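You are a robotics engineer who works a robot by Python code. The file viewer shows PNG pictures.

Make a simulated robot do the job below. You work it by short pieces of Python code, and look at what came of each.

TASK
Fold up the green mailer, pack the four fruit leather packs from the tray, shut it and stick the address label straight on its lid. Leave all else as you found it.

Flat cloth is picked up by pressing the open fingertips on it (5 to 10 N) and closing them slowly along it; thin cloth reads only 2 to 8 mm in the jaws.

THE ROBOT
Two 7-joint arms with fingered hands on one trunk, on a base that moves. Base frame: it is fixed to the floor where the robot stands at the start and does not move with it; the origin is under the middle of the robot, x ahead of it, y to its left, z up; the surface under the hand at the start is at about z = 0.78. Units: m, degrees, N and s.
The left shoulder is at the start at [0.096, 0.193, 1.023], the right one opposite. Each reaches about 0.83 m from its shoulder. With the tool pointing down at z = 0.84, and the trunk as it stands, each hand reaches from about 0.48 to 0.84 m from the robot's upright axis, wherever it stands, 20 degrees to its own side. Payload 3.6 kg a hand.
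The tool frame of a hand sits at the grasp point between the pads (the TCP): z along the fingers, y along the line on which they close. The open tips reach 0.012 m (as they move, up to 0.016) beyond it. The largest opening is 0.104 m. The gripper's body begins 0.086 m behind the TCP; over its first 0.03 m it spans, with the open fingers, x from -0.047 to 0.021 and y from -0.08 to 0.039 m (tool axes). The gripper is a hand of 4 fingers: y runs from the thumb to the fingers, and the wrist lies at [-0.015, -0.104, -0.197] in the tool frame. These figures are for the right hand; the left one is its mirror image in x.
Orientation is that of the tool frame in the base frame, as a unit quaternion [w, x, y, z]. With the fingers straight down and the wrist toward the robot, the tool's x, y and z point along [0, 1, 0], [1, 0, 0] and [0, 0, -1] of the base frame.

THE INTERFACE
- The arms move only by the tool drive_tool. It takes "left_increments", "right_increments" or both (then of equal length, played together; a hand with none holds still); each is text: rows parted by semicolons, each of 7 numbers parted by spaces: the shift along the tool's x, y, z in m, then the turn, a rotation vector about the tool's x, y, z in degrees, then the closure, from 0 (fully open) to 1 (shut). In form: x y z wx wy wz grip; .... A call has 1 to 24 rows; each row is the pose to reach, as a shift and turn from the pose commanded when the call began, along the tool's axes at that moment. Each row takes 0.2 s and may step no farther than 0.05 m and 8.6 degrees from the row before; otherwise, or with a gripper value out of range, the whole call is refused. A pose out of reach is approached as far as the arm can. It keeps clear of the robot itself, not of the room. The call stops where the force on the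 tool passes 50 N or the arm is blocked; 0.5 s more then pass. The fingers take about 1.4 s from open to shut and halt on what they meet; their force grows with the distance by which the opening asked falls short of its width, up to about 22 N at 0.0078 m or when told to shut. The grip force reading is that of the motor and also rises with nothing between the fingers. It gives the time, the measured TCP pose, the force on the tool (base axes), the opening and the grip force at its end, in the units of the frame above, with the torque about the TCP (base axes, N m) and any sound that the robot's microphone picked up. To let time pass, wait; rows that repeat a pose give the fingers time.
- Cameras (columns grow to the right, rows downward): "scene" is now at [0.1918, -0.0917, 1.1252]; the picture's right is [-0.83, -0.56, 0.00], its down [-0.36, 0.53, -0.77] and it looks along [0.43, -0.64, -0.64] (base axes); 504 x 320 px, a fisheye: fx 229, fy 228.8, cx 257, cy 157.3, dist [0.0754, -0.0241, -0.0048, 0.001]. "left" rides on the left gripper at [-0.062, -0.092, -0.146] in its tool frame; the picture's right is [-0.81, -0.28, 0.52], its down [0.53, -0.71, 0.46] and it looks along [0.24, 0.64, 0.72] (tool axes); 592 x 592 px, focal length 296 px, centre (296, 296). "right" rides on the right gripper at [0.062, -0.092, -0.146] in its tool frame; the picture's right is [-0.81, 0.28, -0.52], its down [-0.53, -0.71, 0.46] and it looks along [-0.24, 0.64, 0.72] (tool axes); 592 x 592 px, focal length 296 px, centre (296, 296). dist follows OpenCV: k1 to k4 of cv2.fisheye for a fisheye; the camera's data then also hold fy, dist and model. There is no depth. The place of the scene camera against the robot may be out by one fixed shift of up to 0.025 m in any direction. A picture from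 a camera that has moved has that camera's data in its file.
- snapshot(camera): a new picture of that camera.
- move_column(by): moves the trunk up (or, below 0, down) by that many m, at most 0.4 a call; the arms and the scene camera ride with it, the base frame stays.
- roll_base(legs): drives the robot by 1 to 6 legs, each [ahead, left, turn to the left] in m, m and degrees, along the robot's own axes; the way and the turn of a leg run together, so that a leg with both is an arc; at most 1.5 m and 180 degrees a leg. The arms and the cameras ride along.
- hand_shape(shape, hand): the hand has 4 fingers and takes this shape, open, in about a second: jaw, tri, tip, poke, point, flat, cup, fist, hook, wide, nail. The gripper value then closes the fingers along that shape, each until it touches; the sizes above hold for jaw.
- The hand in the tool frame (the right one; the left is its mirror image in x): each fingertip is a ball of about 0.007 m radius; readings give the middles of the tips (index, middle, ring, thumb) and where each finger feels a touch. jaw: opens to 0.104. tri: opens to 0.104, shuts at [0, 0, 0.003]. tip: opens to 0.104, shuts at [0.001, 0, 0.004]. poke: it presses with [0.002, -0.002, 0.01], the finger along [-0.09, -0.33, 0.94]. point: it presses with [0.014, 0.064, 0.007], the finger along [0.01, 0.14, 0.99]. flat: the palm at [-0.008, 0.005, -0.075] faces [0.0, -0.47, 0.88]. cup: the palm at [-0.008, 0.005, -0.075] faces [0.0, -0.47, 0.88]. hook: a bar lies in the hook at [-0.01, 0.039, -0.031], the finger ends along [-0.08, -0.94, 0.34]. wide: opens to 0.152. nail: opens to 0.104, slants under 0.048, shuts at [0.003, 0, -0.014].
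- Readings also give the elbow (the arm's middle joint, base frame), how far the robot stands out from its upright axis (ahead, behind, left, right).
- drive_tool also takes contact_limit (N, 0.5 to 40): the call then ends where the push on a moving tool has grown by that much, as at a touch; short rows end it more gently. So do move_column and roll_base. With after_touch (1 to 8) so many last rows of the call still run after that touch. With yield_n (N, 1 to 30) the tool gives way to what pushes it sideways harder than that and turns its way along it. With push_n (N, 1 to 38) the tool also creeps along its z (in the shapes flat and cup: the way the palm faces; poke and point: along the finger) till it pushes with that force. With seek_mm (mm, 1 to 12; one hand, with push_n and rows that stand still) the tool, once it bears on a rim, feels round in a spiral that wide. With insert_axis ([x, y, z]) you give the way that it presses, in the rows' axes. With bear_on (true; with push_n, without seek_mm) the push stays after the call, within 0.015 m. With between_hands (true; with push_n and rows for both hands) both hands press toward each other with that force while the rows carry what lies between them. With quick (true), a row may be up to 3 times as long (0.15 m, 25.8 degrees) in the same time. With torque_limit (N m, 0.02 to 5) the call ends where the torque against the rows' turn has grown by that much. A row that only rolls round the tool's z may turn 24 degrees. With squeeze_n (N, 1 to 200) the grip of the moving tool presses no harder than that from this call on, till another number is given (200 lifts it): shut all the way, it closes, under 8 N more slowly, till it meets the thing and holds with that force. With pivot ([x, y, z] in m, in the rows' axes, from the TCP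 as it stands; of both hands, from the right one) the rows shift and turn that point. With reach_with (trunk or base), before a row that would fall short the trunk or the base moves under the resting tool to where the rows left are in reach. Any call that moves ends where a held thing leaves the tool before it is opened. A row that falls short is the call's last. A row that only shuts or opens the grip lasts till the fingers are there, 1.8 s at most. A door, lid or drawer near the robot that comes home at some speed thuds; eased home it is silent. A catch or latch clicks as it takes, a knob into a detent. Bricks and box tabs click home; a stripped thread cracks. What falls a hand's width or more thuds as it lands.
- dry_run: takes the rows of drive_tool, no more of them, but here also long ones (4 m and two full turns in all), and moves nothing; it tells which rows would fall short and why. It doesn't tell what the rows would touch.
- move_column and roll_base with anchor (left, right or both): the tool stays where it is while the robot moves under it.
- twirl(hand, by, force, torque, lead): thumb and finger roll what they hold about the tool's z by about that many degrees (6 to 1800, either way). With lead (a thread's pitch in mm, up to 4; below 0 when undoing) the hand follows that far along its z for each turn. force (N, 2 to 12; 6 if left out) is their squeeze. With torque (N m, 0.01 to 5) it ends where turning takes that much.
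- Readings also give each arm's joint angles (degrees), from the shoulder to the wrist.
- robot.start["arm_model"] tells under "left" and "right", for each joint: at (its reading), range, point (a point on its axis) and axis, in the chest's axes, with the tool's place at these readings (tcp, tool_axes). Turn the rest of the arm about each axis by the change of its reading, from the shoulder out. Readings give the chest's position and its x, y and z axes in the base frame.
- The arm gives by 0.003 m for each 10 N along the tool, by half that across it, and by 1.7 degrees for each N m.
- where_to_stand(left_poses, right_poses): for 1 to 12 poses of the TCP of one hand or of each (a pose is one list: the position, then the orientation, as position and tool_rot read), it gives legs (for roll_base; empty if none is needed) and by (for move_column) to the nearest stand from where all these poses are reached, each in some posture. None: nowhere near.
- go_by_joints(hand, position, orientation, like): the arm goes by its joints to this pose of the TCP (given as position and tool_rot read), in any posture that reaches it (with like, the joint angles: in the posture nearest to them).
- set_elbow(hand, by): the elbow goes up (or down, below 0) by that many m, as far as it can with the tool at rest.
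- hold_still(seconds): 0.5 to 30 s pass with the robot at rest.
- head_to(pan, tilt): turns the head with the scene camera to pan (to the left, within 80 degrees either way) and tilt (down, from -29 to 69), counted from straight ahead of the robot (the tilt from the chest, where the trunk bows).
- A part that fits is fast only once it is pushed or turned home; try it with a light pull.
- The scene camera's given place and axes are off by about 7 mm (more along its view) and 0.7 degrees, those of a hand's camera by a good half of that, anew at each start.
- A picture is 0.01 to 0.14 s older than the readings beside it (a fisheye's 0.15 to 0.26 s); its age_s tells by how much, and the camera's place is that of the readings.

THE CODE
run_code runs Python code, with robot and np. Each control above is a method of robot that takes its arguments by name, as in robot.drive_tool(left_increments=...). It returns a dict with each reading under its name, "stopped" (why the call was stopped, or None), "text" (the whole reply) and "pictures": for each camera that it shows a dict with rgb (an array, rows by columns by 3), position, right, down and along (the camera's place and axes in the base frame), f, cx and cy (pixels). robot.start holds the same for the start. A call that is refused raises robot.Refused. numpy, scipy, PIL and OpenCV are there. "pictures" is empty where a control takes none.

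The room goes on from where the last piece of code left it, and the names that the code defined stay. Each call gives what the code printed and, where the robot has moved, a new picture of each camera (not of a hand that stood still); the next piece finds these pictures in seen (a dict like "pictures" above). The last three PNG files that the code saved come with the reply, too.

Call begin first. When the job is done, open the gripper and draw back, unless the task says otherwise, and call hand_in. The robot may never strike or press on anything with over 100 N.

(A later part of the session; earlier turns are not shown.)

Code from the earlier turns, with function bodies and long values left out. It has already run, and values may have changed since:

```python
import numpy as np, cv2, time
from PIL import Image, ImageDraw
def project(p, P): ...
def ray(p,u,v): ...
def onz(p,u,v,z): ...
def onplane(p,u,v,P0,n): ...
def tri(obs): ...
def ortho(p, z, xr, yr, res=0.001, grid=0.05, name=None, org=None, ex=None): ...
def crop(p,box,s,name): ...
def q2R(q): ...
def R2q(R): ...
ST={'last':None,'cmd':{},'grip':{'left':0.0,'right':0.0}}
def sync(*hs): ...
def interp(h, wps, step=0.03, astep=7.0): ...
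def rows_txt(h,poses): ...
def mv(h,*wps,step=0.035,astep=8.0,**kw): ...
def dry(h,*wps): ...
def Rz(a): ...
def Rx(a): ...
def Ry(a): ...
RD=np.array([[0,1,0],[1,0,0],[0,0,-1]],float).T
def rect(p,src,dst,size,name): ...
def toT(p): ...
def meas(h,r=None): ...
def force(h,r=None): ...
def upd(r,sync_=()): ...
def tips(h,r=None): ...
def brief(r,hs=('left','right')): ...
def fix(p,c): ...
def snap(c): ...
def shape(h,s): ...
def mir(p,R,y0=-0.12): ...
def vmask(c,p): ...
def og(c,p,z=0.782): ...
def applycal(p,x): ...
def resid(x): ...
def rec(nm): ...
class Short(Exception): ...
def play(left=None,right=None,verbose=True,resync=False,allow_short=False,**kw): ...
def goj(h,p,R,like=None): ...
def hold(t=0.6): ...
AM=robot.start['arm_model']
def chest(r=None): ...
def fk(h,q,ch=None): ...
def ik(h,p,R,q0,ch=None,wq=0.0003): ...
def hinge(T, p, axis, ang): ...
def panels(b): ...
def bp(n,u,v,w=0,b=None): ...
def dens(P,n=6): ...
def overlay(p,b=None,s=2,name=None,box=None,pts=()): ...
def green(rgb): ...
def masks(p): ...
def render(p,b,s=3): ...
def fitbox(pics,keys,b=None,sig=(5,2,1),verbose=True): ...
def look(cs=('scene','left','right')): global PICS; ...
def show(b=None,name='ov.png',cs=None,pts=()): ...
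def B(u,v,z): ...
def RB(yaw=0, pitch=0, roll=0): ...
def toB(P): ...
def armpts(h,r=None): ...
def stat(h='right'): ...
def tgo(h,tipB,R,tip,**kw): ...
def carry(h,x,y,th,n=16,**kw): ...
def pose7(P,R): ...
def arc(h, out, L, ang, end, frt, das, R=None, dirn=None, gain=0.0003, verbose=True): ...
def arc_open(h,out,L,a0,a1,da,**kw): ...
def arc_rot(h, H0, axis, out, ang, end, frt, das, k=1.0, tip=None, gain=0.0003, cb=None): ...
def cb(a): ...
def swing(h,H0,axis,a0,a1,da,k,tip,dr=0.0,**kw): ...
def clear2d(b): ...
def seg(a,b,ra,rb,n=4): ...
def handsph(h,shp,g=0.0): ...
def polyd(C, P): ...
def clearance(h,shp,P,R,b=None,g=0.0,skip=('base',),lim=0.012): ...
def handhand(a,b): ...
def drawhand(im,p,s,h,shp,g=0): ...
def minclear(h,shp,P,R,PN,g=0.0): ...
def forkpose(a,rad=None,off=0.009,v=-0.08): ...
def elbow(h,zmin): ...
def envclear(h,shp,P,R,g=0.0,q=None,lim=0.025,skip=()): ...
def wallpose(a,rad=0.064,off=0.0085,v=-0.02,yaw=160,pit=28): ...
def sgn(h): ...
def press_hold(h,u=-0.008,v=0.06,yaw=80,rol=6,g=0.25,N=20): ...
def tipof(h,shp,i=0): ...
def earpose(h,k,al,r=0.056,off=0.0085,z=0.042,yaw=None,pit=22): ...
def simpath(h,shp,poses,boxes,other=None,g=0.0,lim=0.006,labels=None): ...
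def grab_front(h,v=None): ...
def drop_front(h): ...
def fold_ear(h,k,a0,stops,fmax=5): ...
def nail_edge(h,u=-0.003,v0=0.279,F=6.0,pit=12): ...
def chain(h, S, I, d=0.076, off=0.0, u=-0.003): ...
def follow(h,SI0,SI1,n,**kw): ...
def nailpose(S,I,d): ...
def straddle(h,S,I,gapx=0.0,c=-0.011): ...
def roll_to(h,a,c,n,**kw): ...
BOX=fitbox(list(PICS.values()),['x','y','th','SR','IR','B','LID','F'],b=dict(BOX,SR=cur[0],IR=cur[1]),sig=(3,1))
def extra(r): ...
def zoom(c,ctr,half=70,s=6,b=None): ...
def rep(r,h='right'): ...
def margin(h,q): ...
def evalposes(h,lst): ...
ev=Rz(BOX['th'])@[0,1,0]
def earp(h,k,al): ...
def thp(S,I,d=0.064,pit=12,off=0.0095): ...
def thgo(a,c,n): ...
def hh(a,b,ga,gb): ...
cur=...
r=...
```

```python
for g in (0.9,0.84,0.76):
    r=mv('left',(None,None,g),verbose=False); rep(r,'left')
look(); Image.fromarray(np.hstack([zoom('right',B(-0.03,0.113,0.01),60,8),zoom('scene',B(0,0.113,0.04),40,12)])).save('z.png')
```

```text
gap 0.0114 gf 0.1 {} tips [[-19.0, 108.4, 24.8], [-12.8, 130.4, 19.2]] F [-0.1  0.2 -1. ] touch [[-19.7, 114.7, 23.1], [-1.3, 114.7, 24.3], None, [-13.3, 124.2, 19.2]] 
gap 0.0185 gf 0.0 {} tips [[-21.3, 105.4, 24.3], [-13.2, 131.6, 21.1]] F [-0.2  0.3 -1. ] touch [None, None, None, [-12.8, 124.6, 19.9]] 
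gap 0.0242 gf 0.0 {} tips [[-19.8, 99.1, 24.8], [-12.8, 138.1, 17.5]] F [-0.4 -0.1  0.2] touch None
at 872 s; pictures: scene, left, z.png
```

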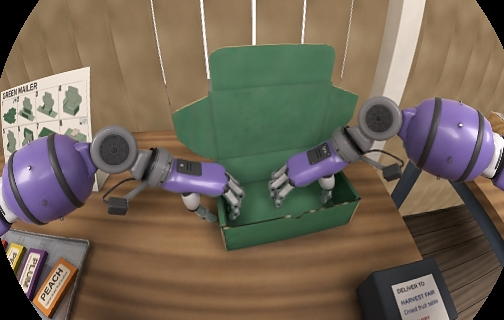

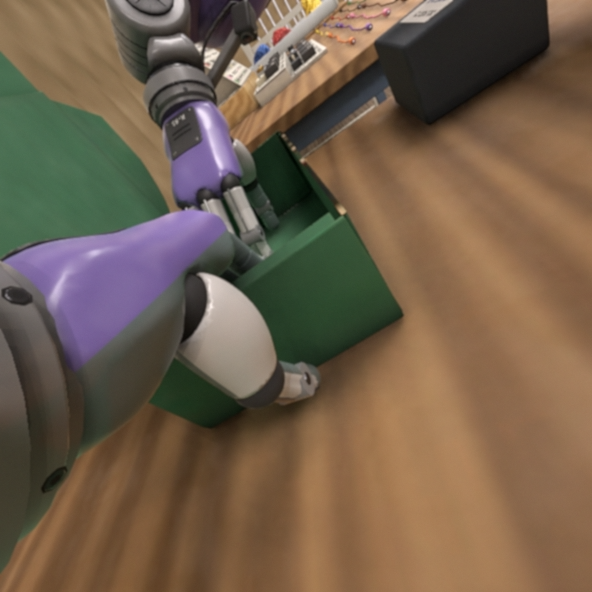

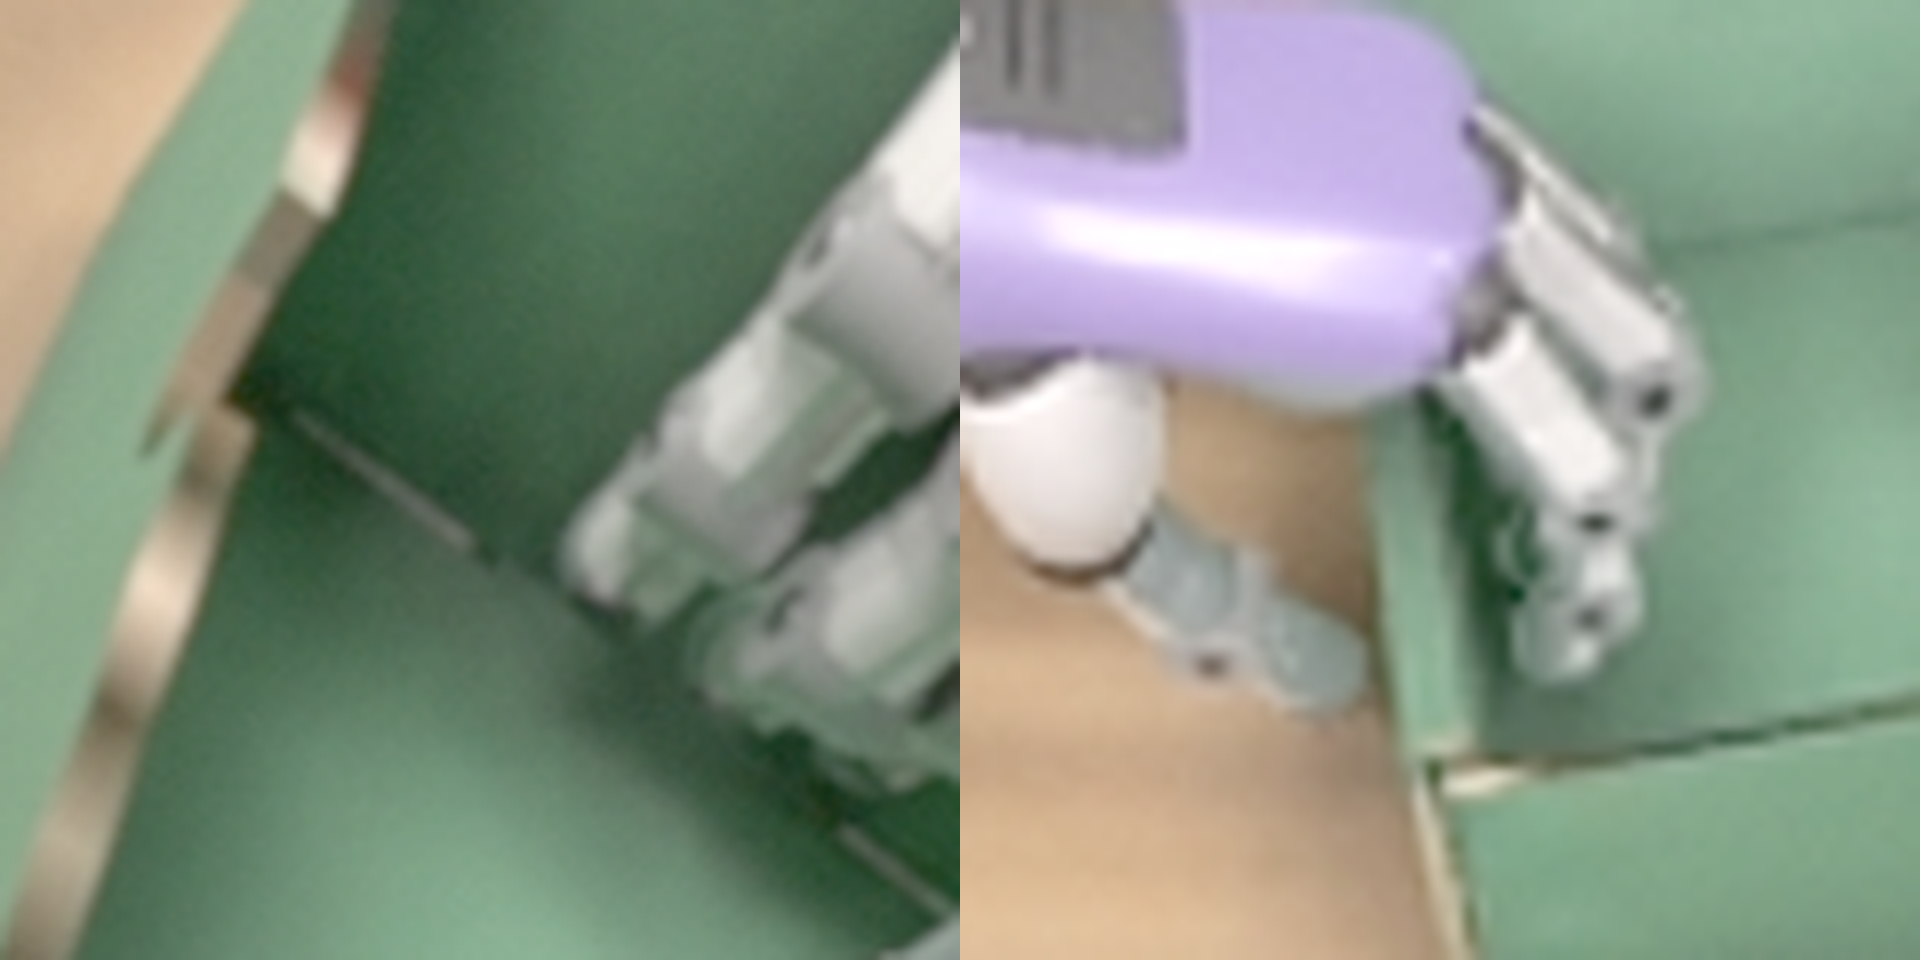

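```python
Zs=[zoom('right',B(-0.04,0.113,0.0),30,14)]
r=mv('left',(B(-0.011,0.1185,0.026),RB(-90,12),0.76),verbose=False); rep(r,'left')
r=mv('left',(None,None,1.0),verbose=False); rep(r,'left')
for p,z in [(8,0.025),(4,0.024),(0,0.023),(-3,0.023)]:
    r=mv('left',(B(-0.011,0.1185,z),RB(-90,p),1.0),verbose=False); rep(r,'left')
for g in (0.9,0.84,0.76):
    r=mv('left',(None,None,g),verbose=False); rep(r,'left')
look(); Zs.append(zoom('right',B(-0.04,0.113,0.0),30,14)); Image.fromarray(np.hstack(Zs)).save('z.png')
```

```text
gap 0.024 gf 0.1 {} tips [[-19.5, 98.3, 26.8], [-12.5, 137.3, 19.5]] F [-0.7  0.1 -0.2] touch None 
gap 0.0047 gf 22.2 {} tips [[-19.0, 109.9, 25.0], [-13.1, 128.6, 21.2]] F [ 0.4 -1.   0.1] touch [[-18.6, 113.5, 24.3], [-1.9, 114.1, 24.0], [15.3, 113.7, 27.1], [-12.3, 123.2, 21.2]] 
gap 0.0015 gf 21.7 {} tips [[-25.3, 112.0, 24.0], [-11.4, 130.6, 22.0]] F [ 4.1 -4.5  1.1] touch [[-24.8, 116.0, 23.3], [1.8, 115.8, 24.4], [16.0, 116.1, 26.9], [-11.9, 125.6, 21.3]] 
gap 0.0027 gf 22.3 {} tips [[-14.0, 111.5, 23.0], [-13.3, 129.4, 21.7]] F [ 0.1 -1.3  1.6] touch [[-14.5, 115.1, 23.2], [-1.9, 115.3, 22.0], [13.9, 115.4, 26.2], [-13.7, 125.1, 22.4]] 
gap 0.0021 gf 21.6 {} tips [[-15.3, 111.2, 21.1], [-13.1, 129.4, 22.3]] F [-0.1 -2.6  5. ] touch [[-15.4, 115.4, 21.0], [-1.4, 114.3, 21.8], [13.6, 114.9, 25.2], [-11.9, 124.9, 22.0]] 
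gap 0.0027 gf 21.8 {} tips [[-18.1, 110.7, 22.3], [-13.0, 128.6, 23.3]] F [ 2.  -3.3  3. ] touch [[-17.7, 114.8, 23.0], [-1.5, 115.1, 21.7], [15.1, 115.3, 24.3], [-13.1, 123.7, 23.3]] 
gap 0.0097 gf 0.0 {} tips [[-18.3, 106.1, 22.2], [-12.3, 132.6, 24.1]] F [-0.4  0.8  0.6] touch None 
gap 0.0146 gf 0.1 {} tips [[-17.7, 102.4, 21.7], [-10.8, 133.7, 24.3]] F [0.3 0.6 0.1] touch None 
gap 0.0229 gf 0.2 {} tips [[-17.4, 97.8, 21.7], [-11.6, 137.2, 23.6]] F [-0.3  0.  -0.1] touch None
at 879 s; pictures: scene, left, z.png
```

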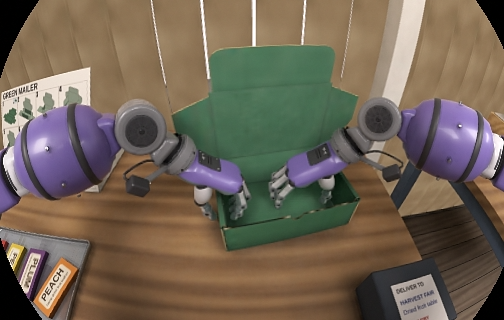

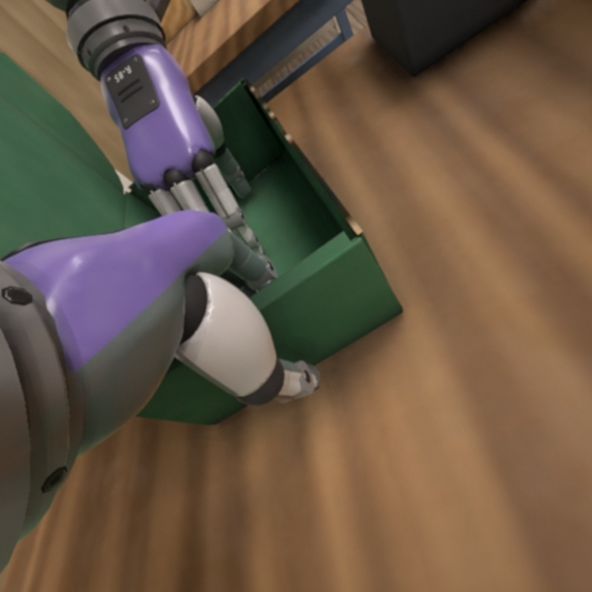

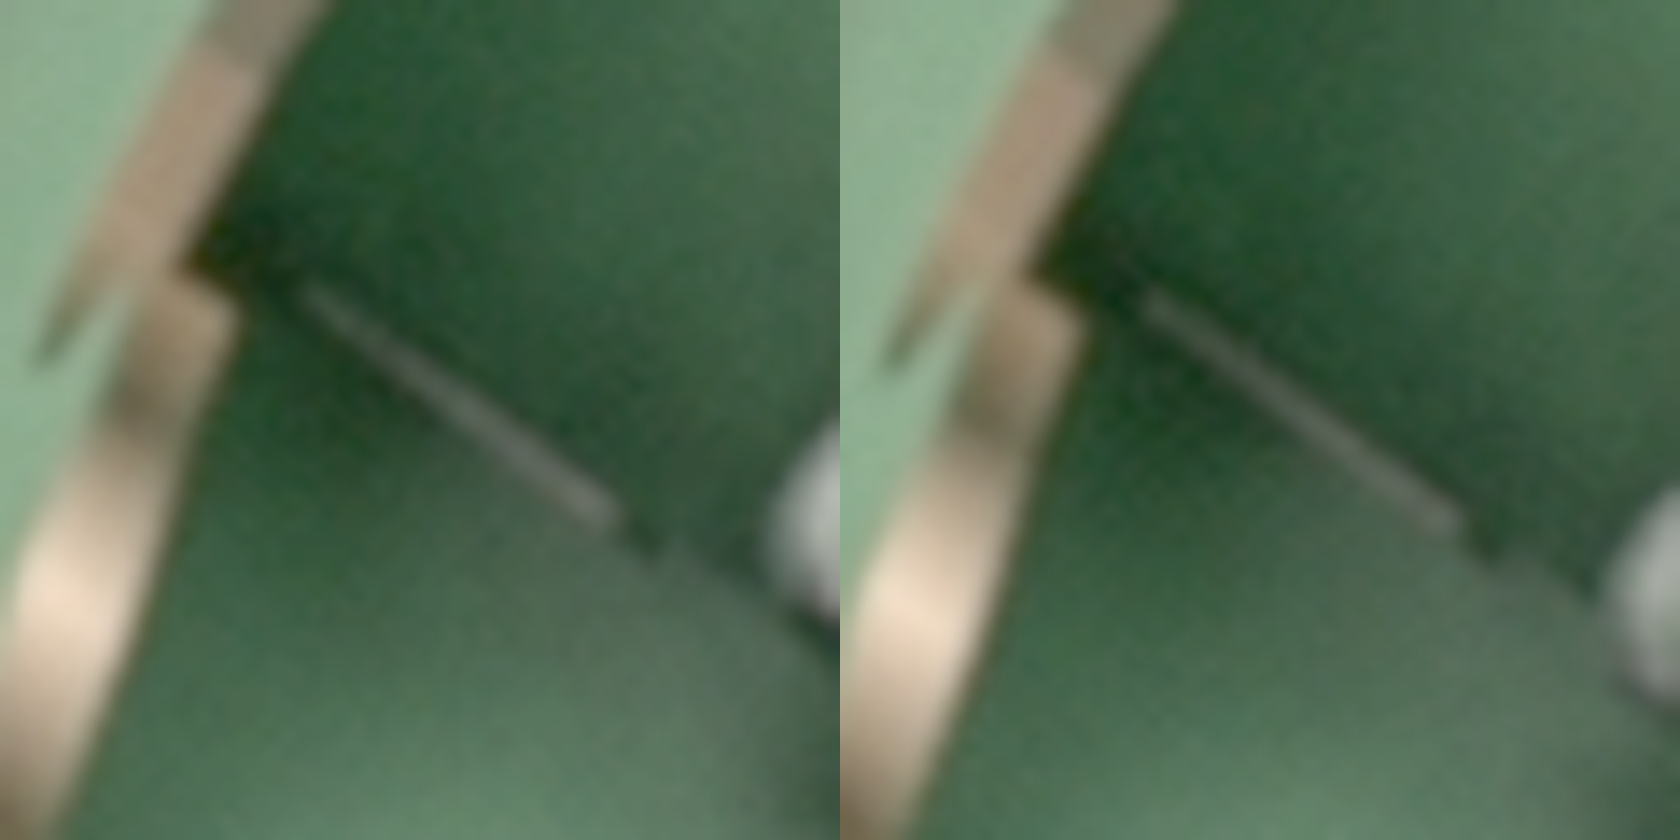

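```python
BOX.update(SL=90,IL=180,FL=90,BL=90)
r=mv('left',(None,None,0.6),verbose=False); rep(r,'left')
r=mv('left',(B(-0.011,0.119,0.06),RB(-90,2),0.6),(B(-0.02,0.125,0.125),RB(-88,5),0.6),(B(-0.06,0.26,0.19),RB(-70,5),0.3),step=0.025,verbose=False); rep(r,'left')
sync('right'); P,R=ST['cmd']['right']
try: r=mv('right',(P+[0,0,0.02],R),step=0.01,verbose=False); rep(r,'right')
except Short as e: print('short',e)
sync('right'); P,R=ST['cmd']['right']
r=mv('right',(P+[-0.005,0,0.10],R),step=0.03,verbose=False); rep(r,'right')
look(); b=fitbox(list(PICS.values()),['x','y','th','LID','TK','DL','DR'],b=dict(BOX,B=90,F=90,LID=2),sig=(3,1.5)); show(b)
BOX.update(b)
for pit,v,z in [(15,0.145,0.03),(12,0.145,0.025),(18,0.148,0.035)]:
    P,R=B(0.0,v,z),RB(88,pit); q=ik('right',P,R,ST['last']['right_joint angles'])
    print(clearance('right','jaw',P,R,g=0,lim=0.025),np.round(q[0]),q[1],hh(('left','jaw')+meas('left'),('right','jaw',P,R),0.3,0),toB(P+R@[0.062,-0.092,-0.146]))
```

```text
gap 0.0384 gf 0.1 {} tips [[-17.7, 90.2, 20.9], [-11.7, 146.6, 24.1]] F [-0.1  0.3  0.2] touch None 
gap 0.0744 gf 0.0 {} tips [[-51.6, 219.5, 189.6], [-74.9, 303.4, 182.3]] F [-0.  -0.2 -1. ] touch None 
gap 0.0769 gf 0.0 {} tips [[-4.9, 3.4, 16.1], [-14.9, -88.4, 18.8]] F [-0.6 -0.2  0.6] touch None 
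gap 0.0772 gf 0.0 {} tips [[-10.1, 3.6, 118.4], [-20.1, -88.2, 121.3]] F [-0.9  0.8 -0.1] touch None 
fit {'x': np.float64(0.7146), 'y': np.float64(-0.1992), 'th': 8.1, 'LID': 2.1, 'TK': 1.6, 'DL': 0.2, 'DR': 0.7} cost 2281.1
{'LID': (12, [-15, -104, -197]), 'TK': (20, [-15, -104, -197]), 'FL': (18, [0, -39, -63]), 'BL': (19, [0, -39, -63]), 'SL': (13, [0, -31, -77]), 'rollL': (9, [0, -31, -77]), 'IL': (9, [0, -31, -77])} [106.  29. -81.  88. 113. -51. -52.] 8.028452953833676e-06 0.086 [-0.06638235  0.02058817  0.14721382]
{'LID': (12, [-15, -104, -197]), 'TK': (19, [-15, -104, -197]), 'FL': (15, [0, -39, -63]), 'BL': (16, [0, -39, -63]), 'SL': (8, [0, -31, -77]), 'rollL': (4, [0, -31, -77]), 'IL': (4, [0, -31, -77])} [108.  28. -83.  88. 110. -51. -50.] 7.883073460023284e-06 0.087 [-0.0661622   0.02689239  0.14868167]
{'LID': (13, [-15, -104, -197]), 'TK': (22, [-15, -104, -197]), 'FL': (17, [0, -54, -18]), 'BL': (18, [0, -54, -18]), 'SL': (14, [0, -39, -63]), 'rollL': (9, [0, -39, -63]), 'IL': (9, [0, -39, -63])} [105.  29. -80.  88. 115. -50. -54.] 8.2836672094666e-06 0.083 [-0.06659038  0.01763087  0.14542469]
at 885 s; pictures: scene, right, left, ov.png
```

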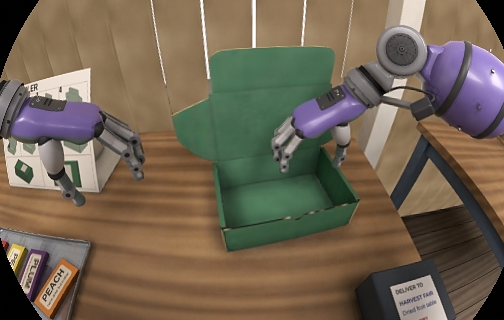

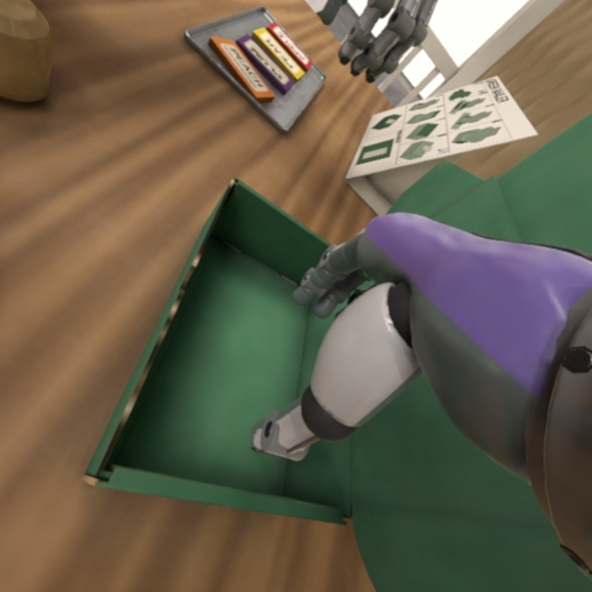

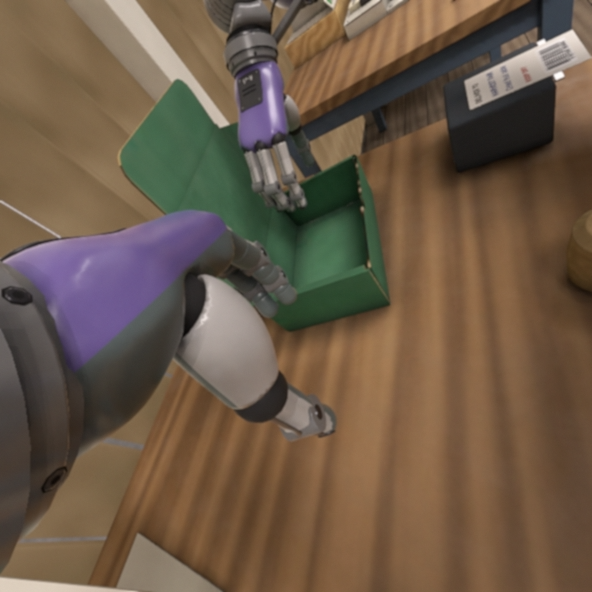

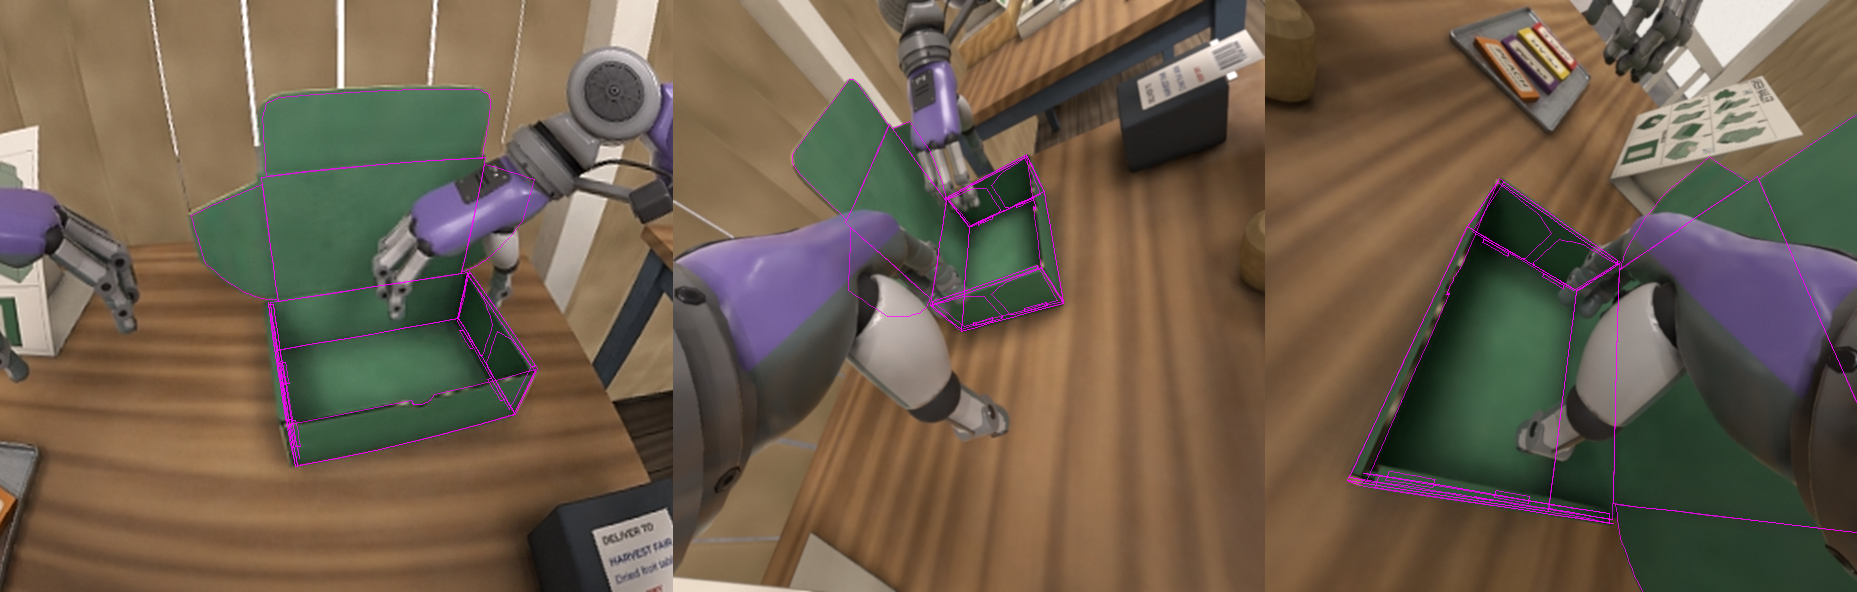

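```python
P,R=ST['cmd']['left']; mv('left',(P+[-0.03,0.06,0.0],R),verbose=False)
R=RB(88,15)
mv('right',(B(-0.008,0.03,0.125),R,0),(B(-0.008,0.145,0.125),R,0),(B(-0.008,0.145,0.034),R,0),step=0.03,verbose=False); rep(ST['last'])
hold(0.6); look()
def stack(c,n=4):
    ps=[snap(c) for i in range(n)]; p=dict(ps[0]); p['rgb']=np.mean([q['rgb'] for q in ps],0).astype(np.uint8); return p
PICS['right']=stack('right',5)
def rectv(p,s,name=None,v=0.1135,res=0.0002):
    us=np.arange(-0.08,0.08,res); zs=np.arange(0.025,-0.015,-res); Z,U=np.meshgrid(zs,us,indexing='ij')
    Pw=np.stack([U,np.full_like(U,s*v),Z],-1)@Rz(BOX['th']).T+[BOX['x'],BOX['y'],0.78]
    uv=project(p,Pw).astype(np.float32); im=cv2.remap(p['rgb'],uv[...,0],uv[...,1],cv2.INTER_CUBIC)
    return np.clip(255*(im/255.)**0.55*1.35,0,255).astype(np.uint8)
ZL=zoom('right',B(-0.04,0.113,0.003),60,8)
Image.fromarray(np.hstack([ZL,zoom('right',B(-0.04,0.113,0.003),60,8,b=BOX)])).save('z.png')
```

```text
gap 0.103 gf 0.0 {} tips [[-14.3, 200.7, 46.0], [-11.3, 89.1, 17.7]] F [-0.1  0.4 -0.4] touch None
at 890 s; pictures: scene, right, left, z.png
```

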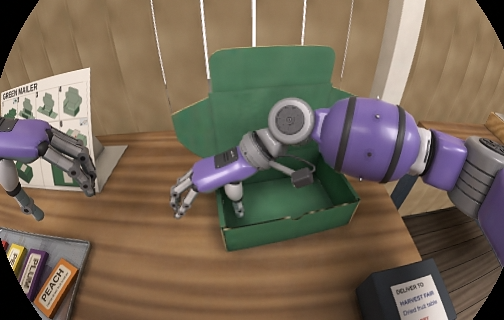

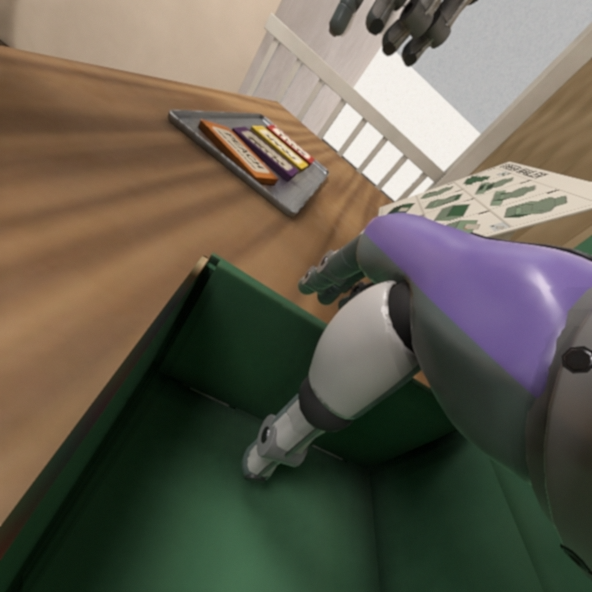

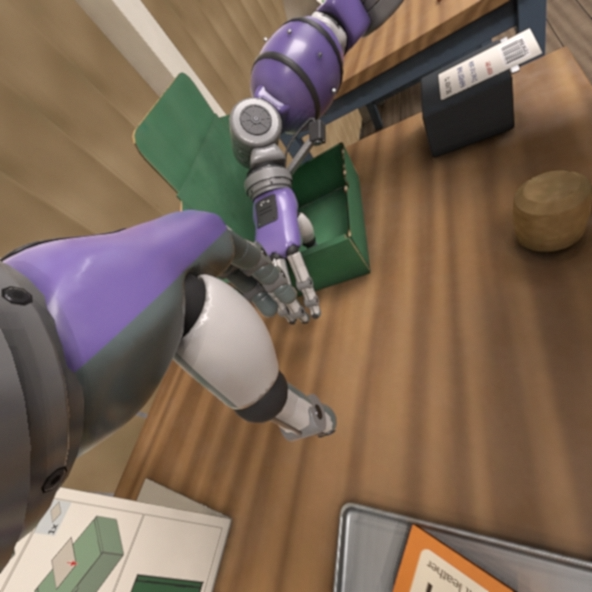

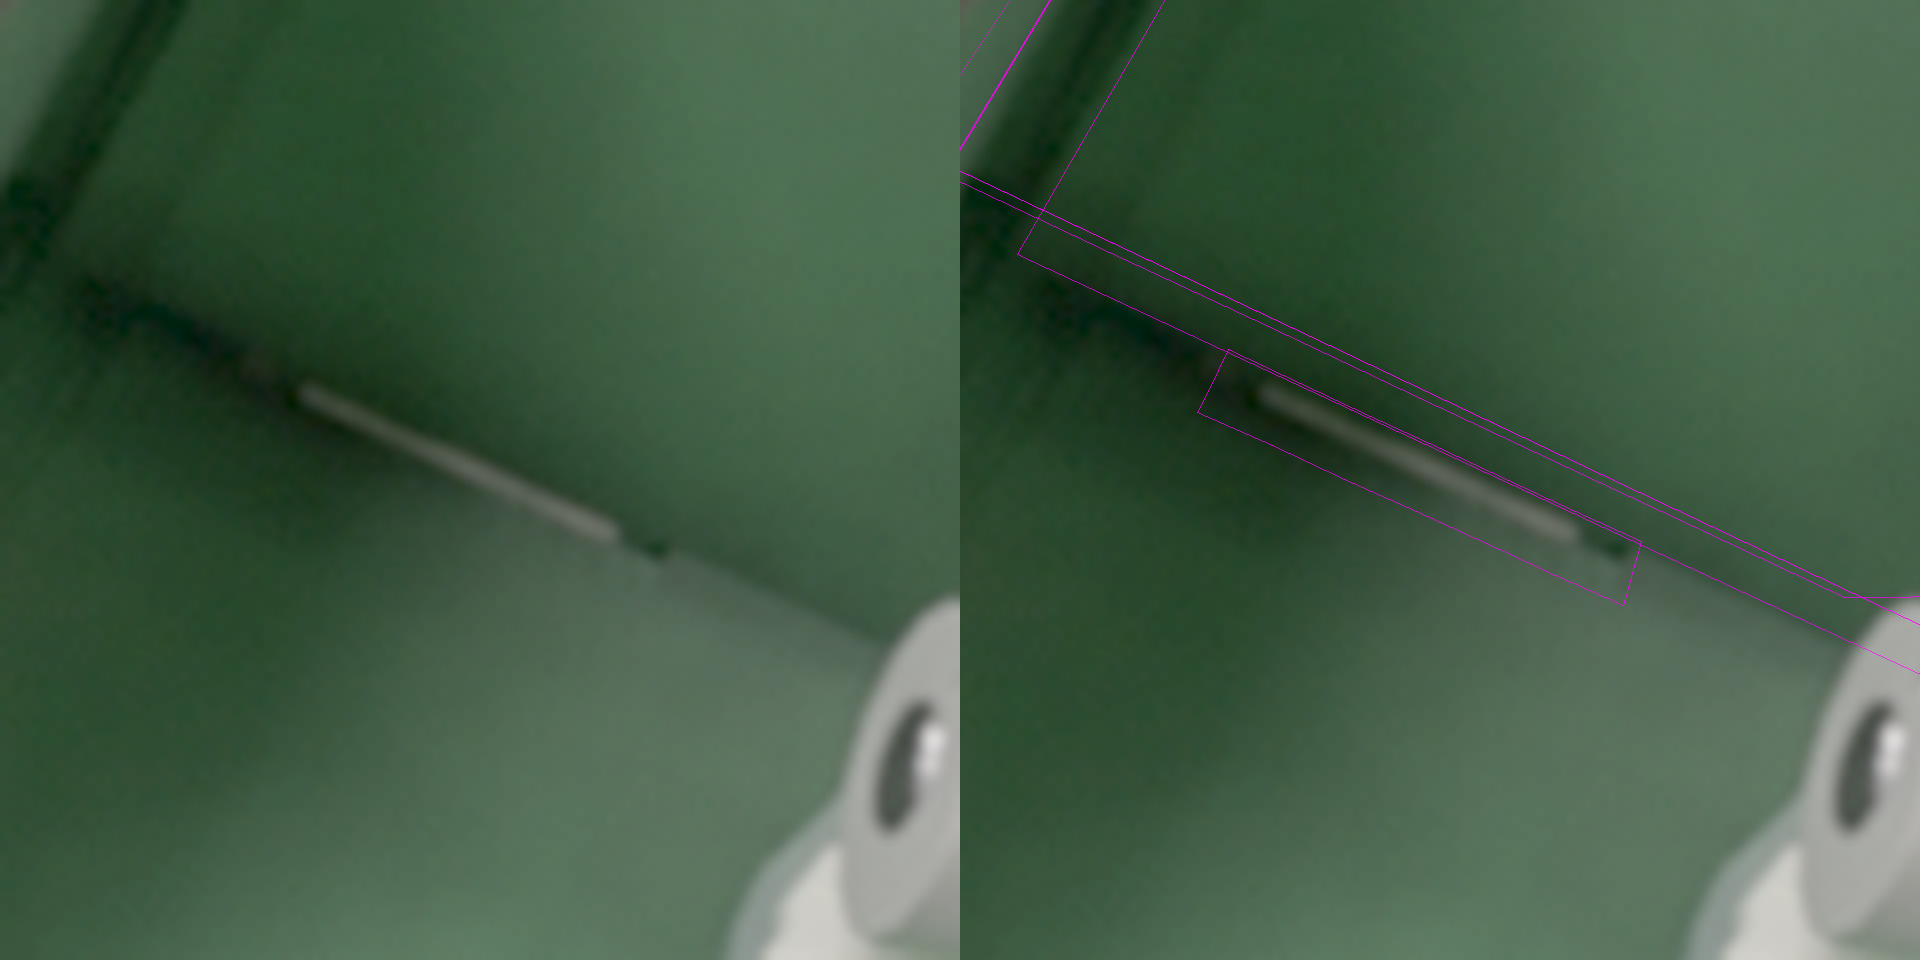

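```python
PL=PICS['right']
R=RB(88,15)
PARK_R=(np.array([0.62,-0.44,1.0]),Rz(60)@Ry(-10)@RD)
q=ik('right',*PARK_R,ST['last']['right_joint angles']); print(np.round(q[0]),q[1],envclear('right','jaw',*PARK_R,q=q[0],lim=0.08))
mv('right',(B(-0.008,0.145,0.125),R,0),(B(-0.03,0.0,0.15),R,0),(B(-0.05,-0.12,0.18),R,0),PARK_R+(0,),step=0.04,verbose=False); rep(ST['last'])
R=RB(-88,15); P=B(-0.008,-0.145,0.034)
q=ik('left',P,R,ST['last']['left_joint angles']); print(np.round(q[0]),q[1],clearance('left','jaw',P,R,g=0,lim=0.02),hh(('left','jaw',P+[0,0,0.09],R),('right','jaw')+meas('right'),0,0))
```

```text
[124.  91. -70. 109. 127. -73. -41.] 1.3715033548527363e-05 {}
gap 0.103 gf 0.0 {} tips [[-99.6, -175.1, 225.9], [-164.4, -268.6, 207.4]] F [ 1.1  0.6 -1.3] touch None 
[109.   3. -85.  72.  90. -39. -20.] 2.8210671753584855e-05 {'FR': (18, [0, -39, -63]), 'SR': (14, [0, -39, -63]), 'rollR': (9, [0, -39, -63]), 'IR': (9, [0, -39, -63])} 0.051
at 894 s; pictures: scene, right
```

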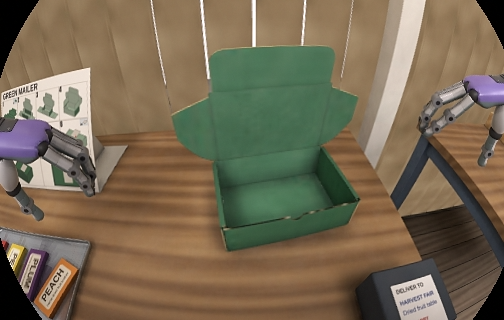

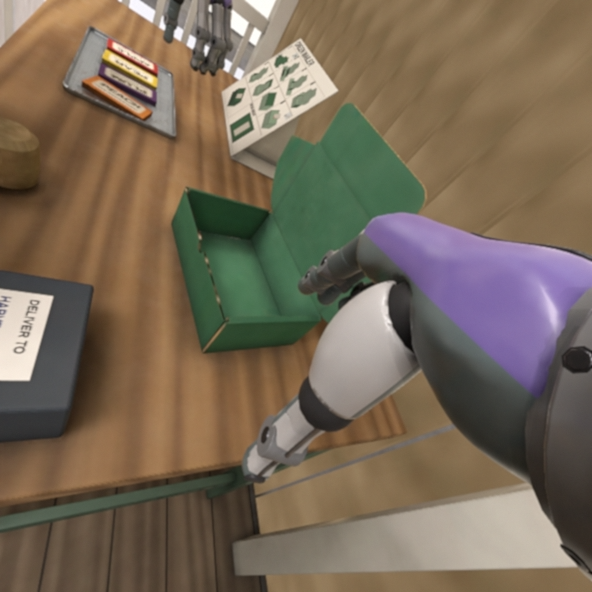

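```python
print(np.round(ST['last']['right_joint angles']),AM['left']['range'])
R=RB(-88,15)
mv('left',(B(-0.04,0.14,0.15),R,0),(B(-0.008,0.0,0.125),R,0),(B(-0.008,-0.145,0.125),R,0),(B(-0.008,-0.145,0.034),R,0),step=0.035,verbose=False); rep(ST['last'],'left')
hold(0.6); look(); PICS['left']=stack('left',5); PR=PICS['left']
ZR=zoom('left',B(-0.04,-0.113,0.003),60,8)
Image.fromarray(np.hstack([ZL,ZR[:,::-1]])).save('z.png')
Image.fromarray(np.vstack([rectv(PL,1),rectv(PR,-1)])).resize((1600,800),Image.LANCZOS).save('z2.png')
```

```text
[119.  91. -65. 109. 127. -72. -41.] [[-66.0, 170.0], [-23.0, 147.0], [-147.0, 147.0], [2.0, 144.0], [-164.0, 164.0], [-115.0, 115.0], [-172.0, 172.0]]
gap 0.0992 gf 0.1 {} tips [[-13.1, -202.3, 48.6], [-11.7, -86.5, 18.1]] F [-0.8 -0.3 -0.2] touch None
at 899 s; pictures: scene, left, z.png, z2.png
```

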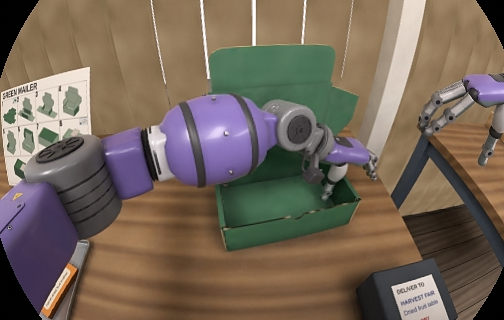

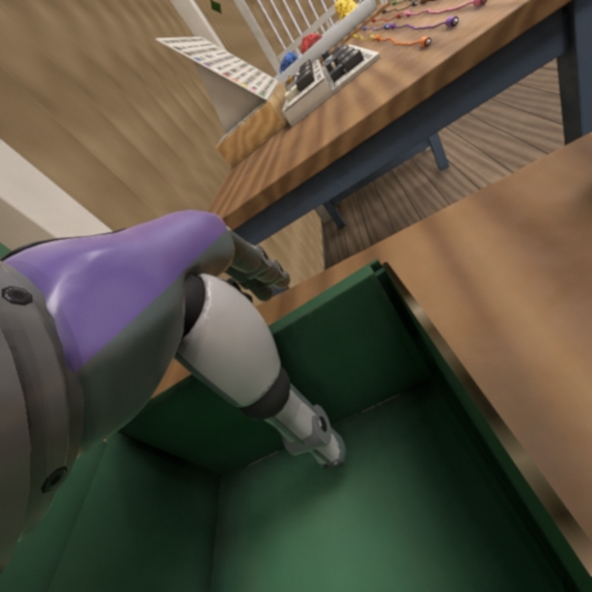

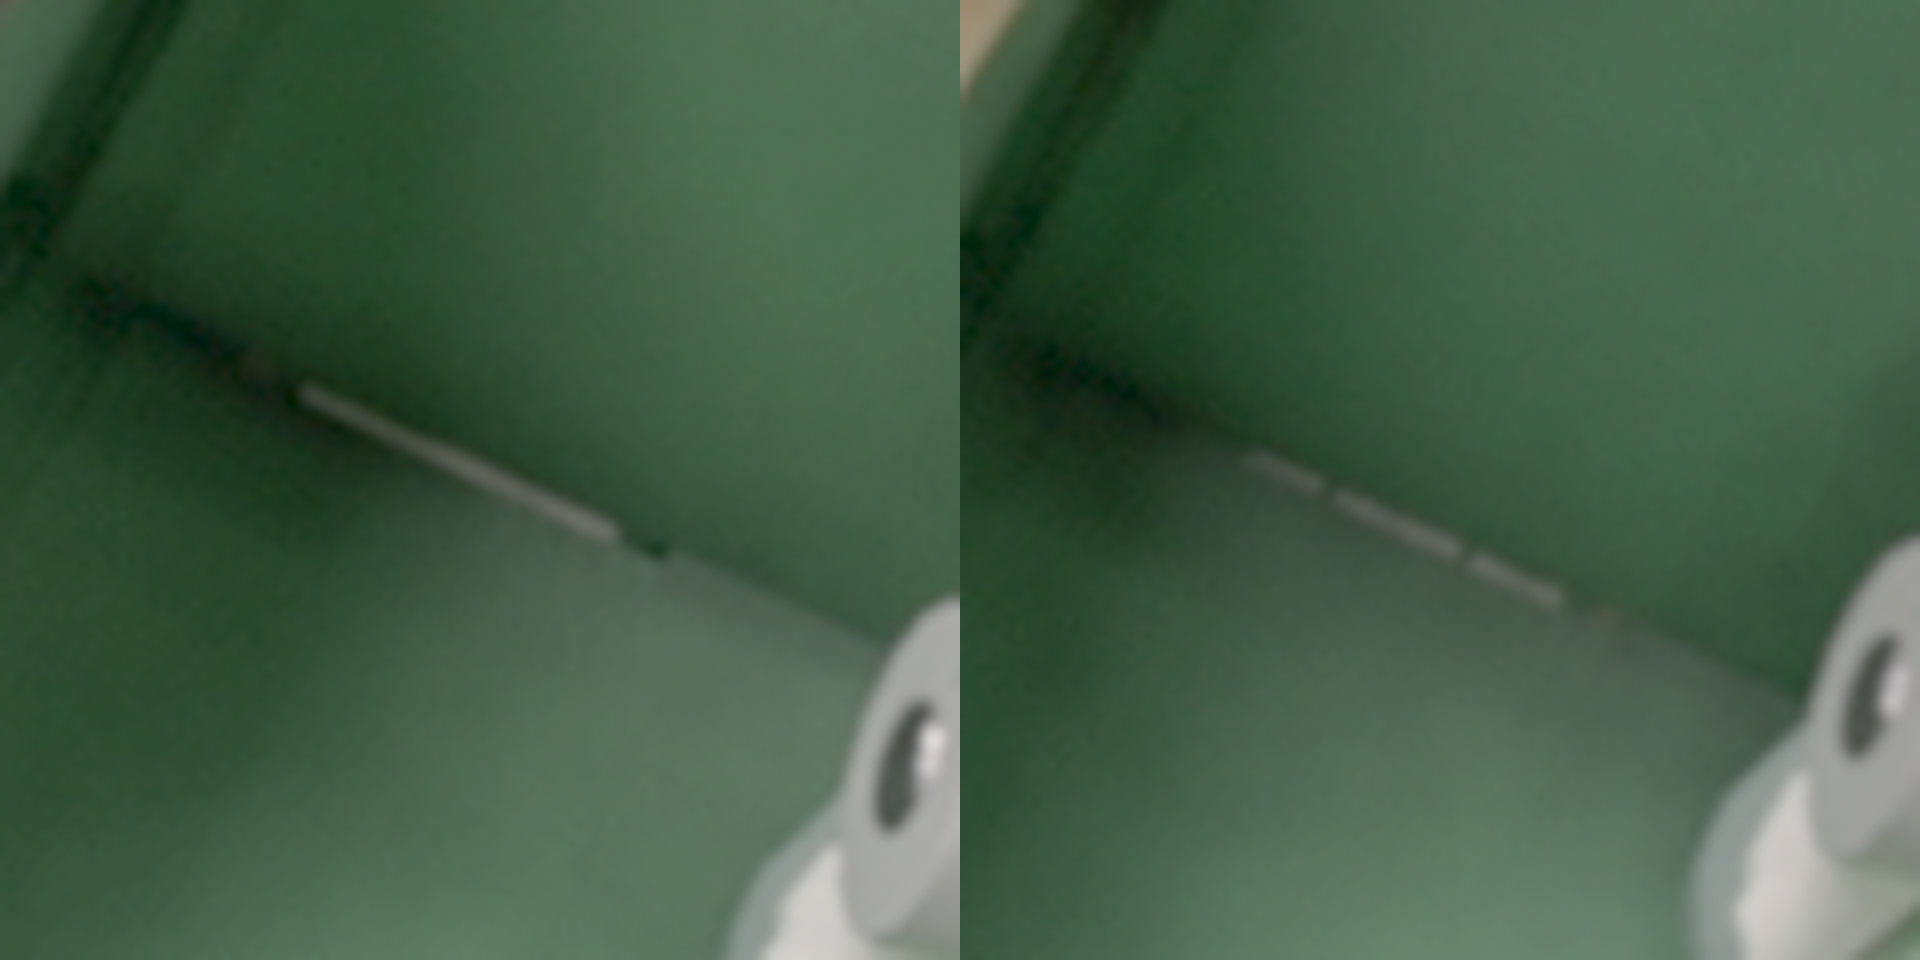

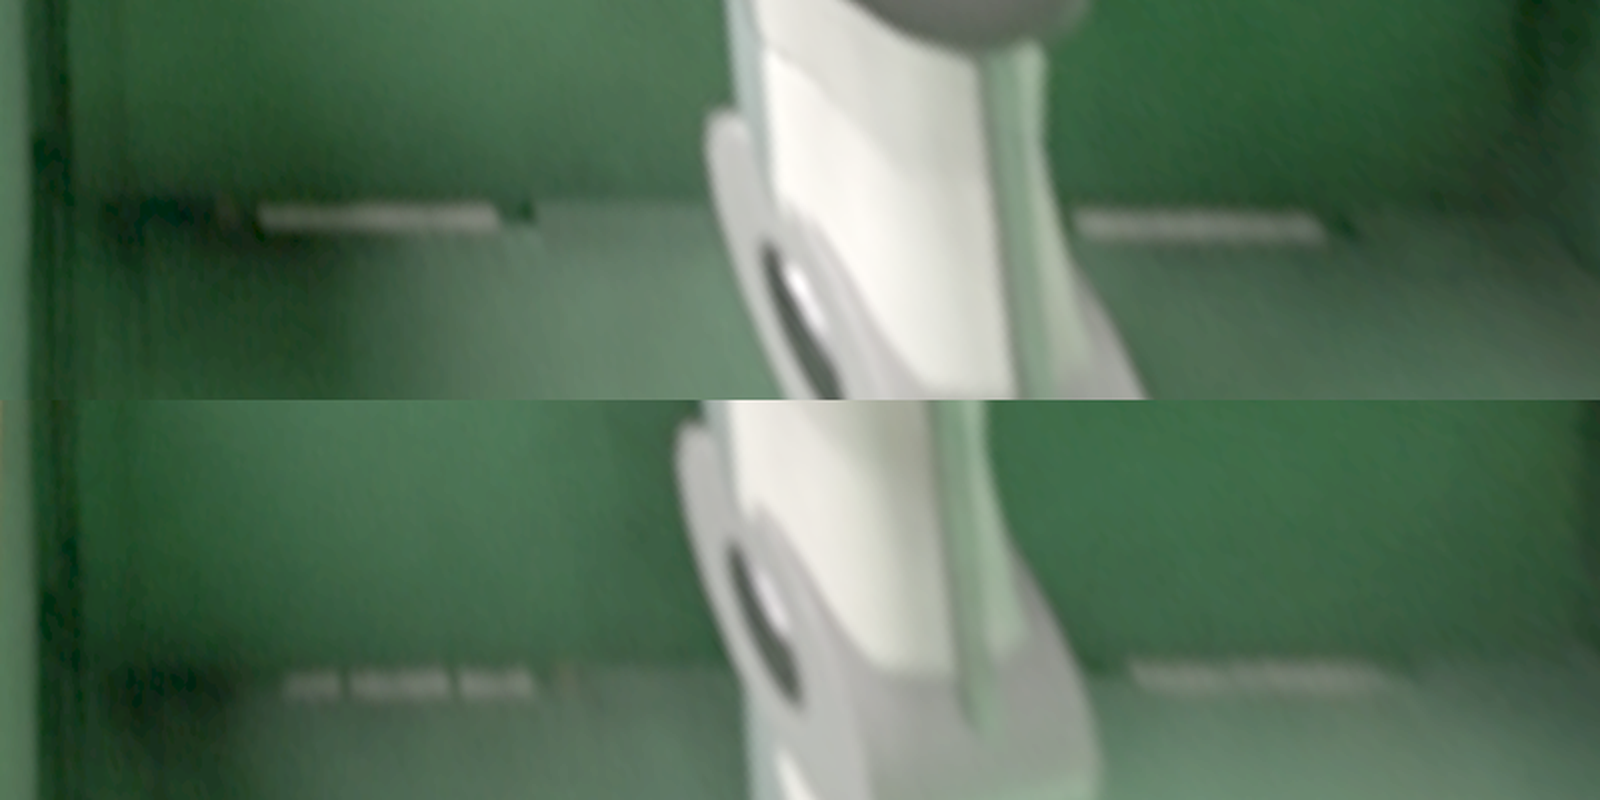

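```python
R=RB(-88,15)
mv('left',(B(-0.008,-0.145,0.125),R,0),(B(-0.008,0.0,0.135),R,0),(B(-0.011,0.129,0.125),RB(-90,0),0.9),step=0.035,verbose=False); rep(ST['last'],'left')
r=mv('left',(B(-0.011,0.129,0.098),RB(-90,0),0.9),verbose=False); rep(r,'left')
P,R=ST['cmd']['left']
r=mv('left',*[(P,R)]*8,push_n=5,verbose=False); rep(r,'left')
P,R=ST['cmd']['left']
r=mv('left',*[(P,R)]*6,push_n=12,verbose=False); rep(r,'left')
P,R=ST['cmd']['left']
r=mv('left',*[(P,R)]*6,push_n=20,verbose=False); rep(r,'left')
```

```text
gap 0.021 gf 0.0 {} tips [[-18.6, 113.8, 121.1], [-12.3, 150.2, 122.6]] F [-0.1  0.5 -0.5] touch None 
gap 0.0105 gf 0.0 {} tips [[-18.3, 118.8, 94.5], [-11.7, 142.7, 95.6]] F [-0.2  0.3 -1.2] touch None 
gap 0.0108 gf 0.0 {} tips [[-19.6, 116.1, 89.8], [-14.9, 142.3, 89.8]] F [-1.   0.9  5.4] touch [None, [-7.2, 120.9, 81.9], None, None] 
gap 0.0111 gf 0.0 {'heard': 'click, click'} tips [[-16.5, 115.4, 89.3], [-11.7, 141.6, 89.3]] F [-0.7  0.7 12.8] touch [None, [-3.4, 120.5, 81.7], None, None] 
gap 0.0112 gf 0.0 {} tips [[-17.1, 114.3, 87.1], [-12.4, 140.5, 86.9]] F [-1.4  1.9 20.3] touch [None, [-4.9, 119.5, 80.4], None, None]
at 908 s; pictures: scene, left
```

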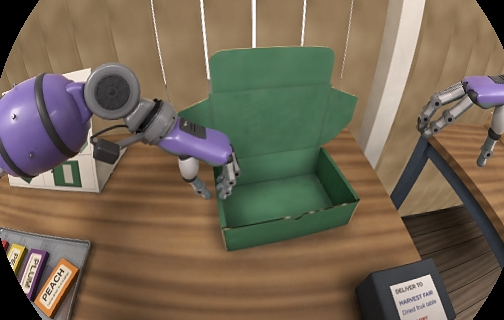

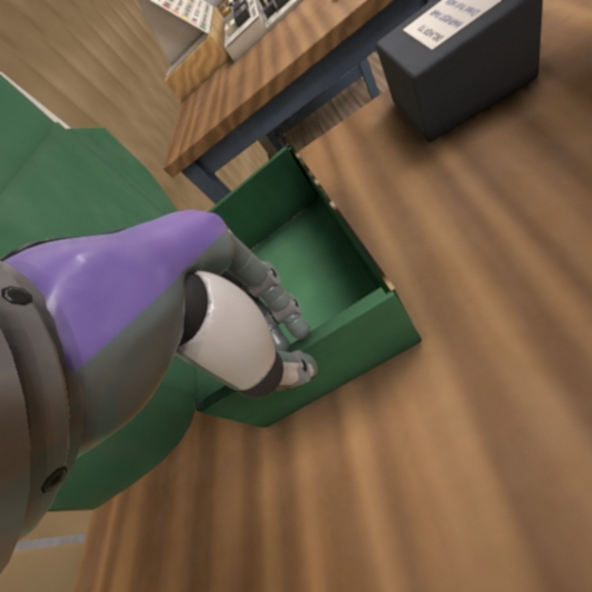

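```python
def unpress(h,dz=0.012):
    sync(h); P,R=ST['cmd'][h]
    try: r=mv(h,(P+[0,0,dz],R),step=0.004,verbose=False); rep(r,h)
    except Short as e: print('short',e)
    sync(h)
P,R=ST['cmd']['left']
r=mv('left',*[(P,R)]*8,push_n=22,verbose=False); rep(r,'left')
unpress('left'); r=hold(2.0); extra(r)
r=mv('left',(B(-0.011,0.129,0.095),RB(-90,0),0.9),verbose=False); rep(r,'left')
for N in (3,7,13,20):
    P,R=ST['cmd']['left']; r=mv('left',*[(P,R)]*6,push_n=N,verbose=False); rep(r,'left')
unpress('left')
```

```text
gap 0.0111 gf 0.0 {} tips [[-16.8, 116.4, 87.7], [-12.1, 142.6, 87.6]] F [-3.1  3.4 22.2] touch [None, [-3.7, 120.3, 80.1], None, None] 
gap 0.0116 gf 0.1 {} tips [[-17.2, 117.3, 87.7], [-12.0, 141.8, 88.5]] F [-0.1 -0.  -0.4] touch None 
{}
gap 0.0112 gf 0.1 {} tips [[-16.8, 116.4, 90.5], [-11.6, 140.8, 91.3]] F [-0.2  0.4  0.5] touch None 
gap 0.0109 gf 0.0 {} tips [[-16.5, 118.8, 88.3], [-11.3, 143.3, 89.0]] F [ 1.1 -0.3  3.2] touch [None, [-1.9, 121.0, 78.8], None, None] 
gap 0.011 gf 0.0 {} tips [[-17.5, 116.9, 86.7], [-12.4, 141.4, 87.6]] F [-1.3 -0.5  8.7] touch [None, [-4.5, 119.4, 79.2], None, None] 
gap 0.0109 gf 0.1 {} tips [[-17.3, 115.9, 87.5], [-12.2, 140.4, 88.3]] F [ 0.3  0.5 14.1] touch [None, [-4.5, 118.5, 80.2], None, None] 
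gap 0.0108 gf 0.0 {} tips [[-17.4, 115.5, 87.1], [-12.2, 140.0, 87.7]] F [-1.9 -0.4 19.7] touch [None, [-5.0, 118.2, 80.2], None, None] 
gap 0.0109 gf 0.0 {} tips [[-17.3, 118.5, 86.3], [-12.2, 143.0, 87.4]] F [-0.3 -0.2  0.3] touch None
at 920 s; pictures: scene
```

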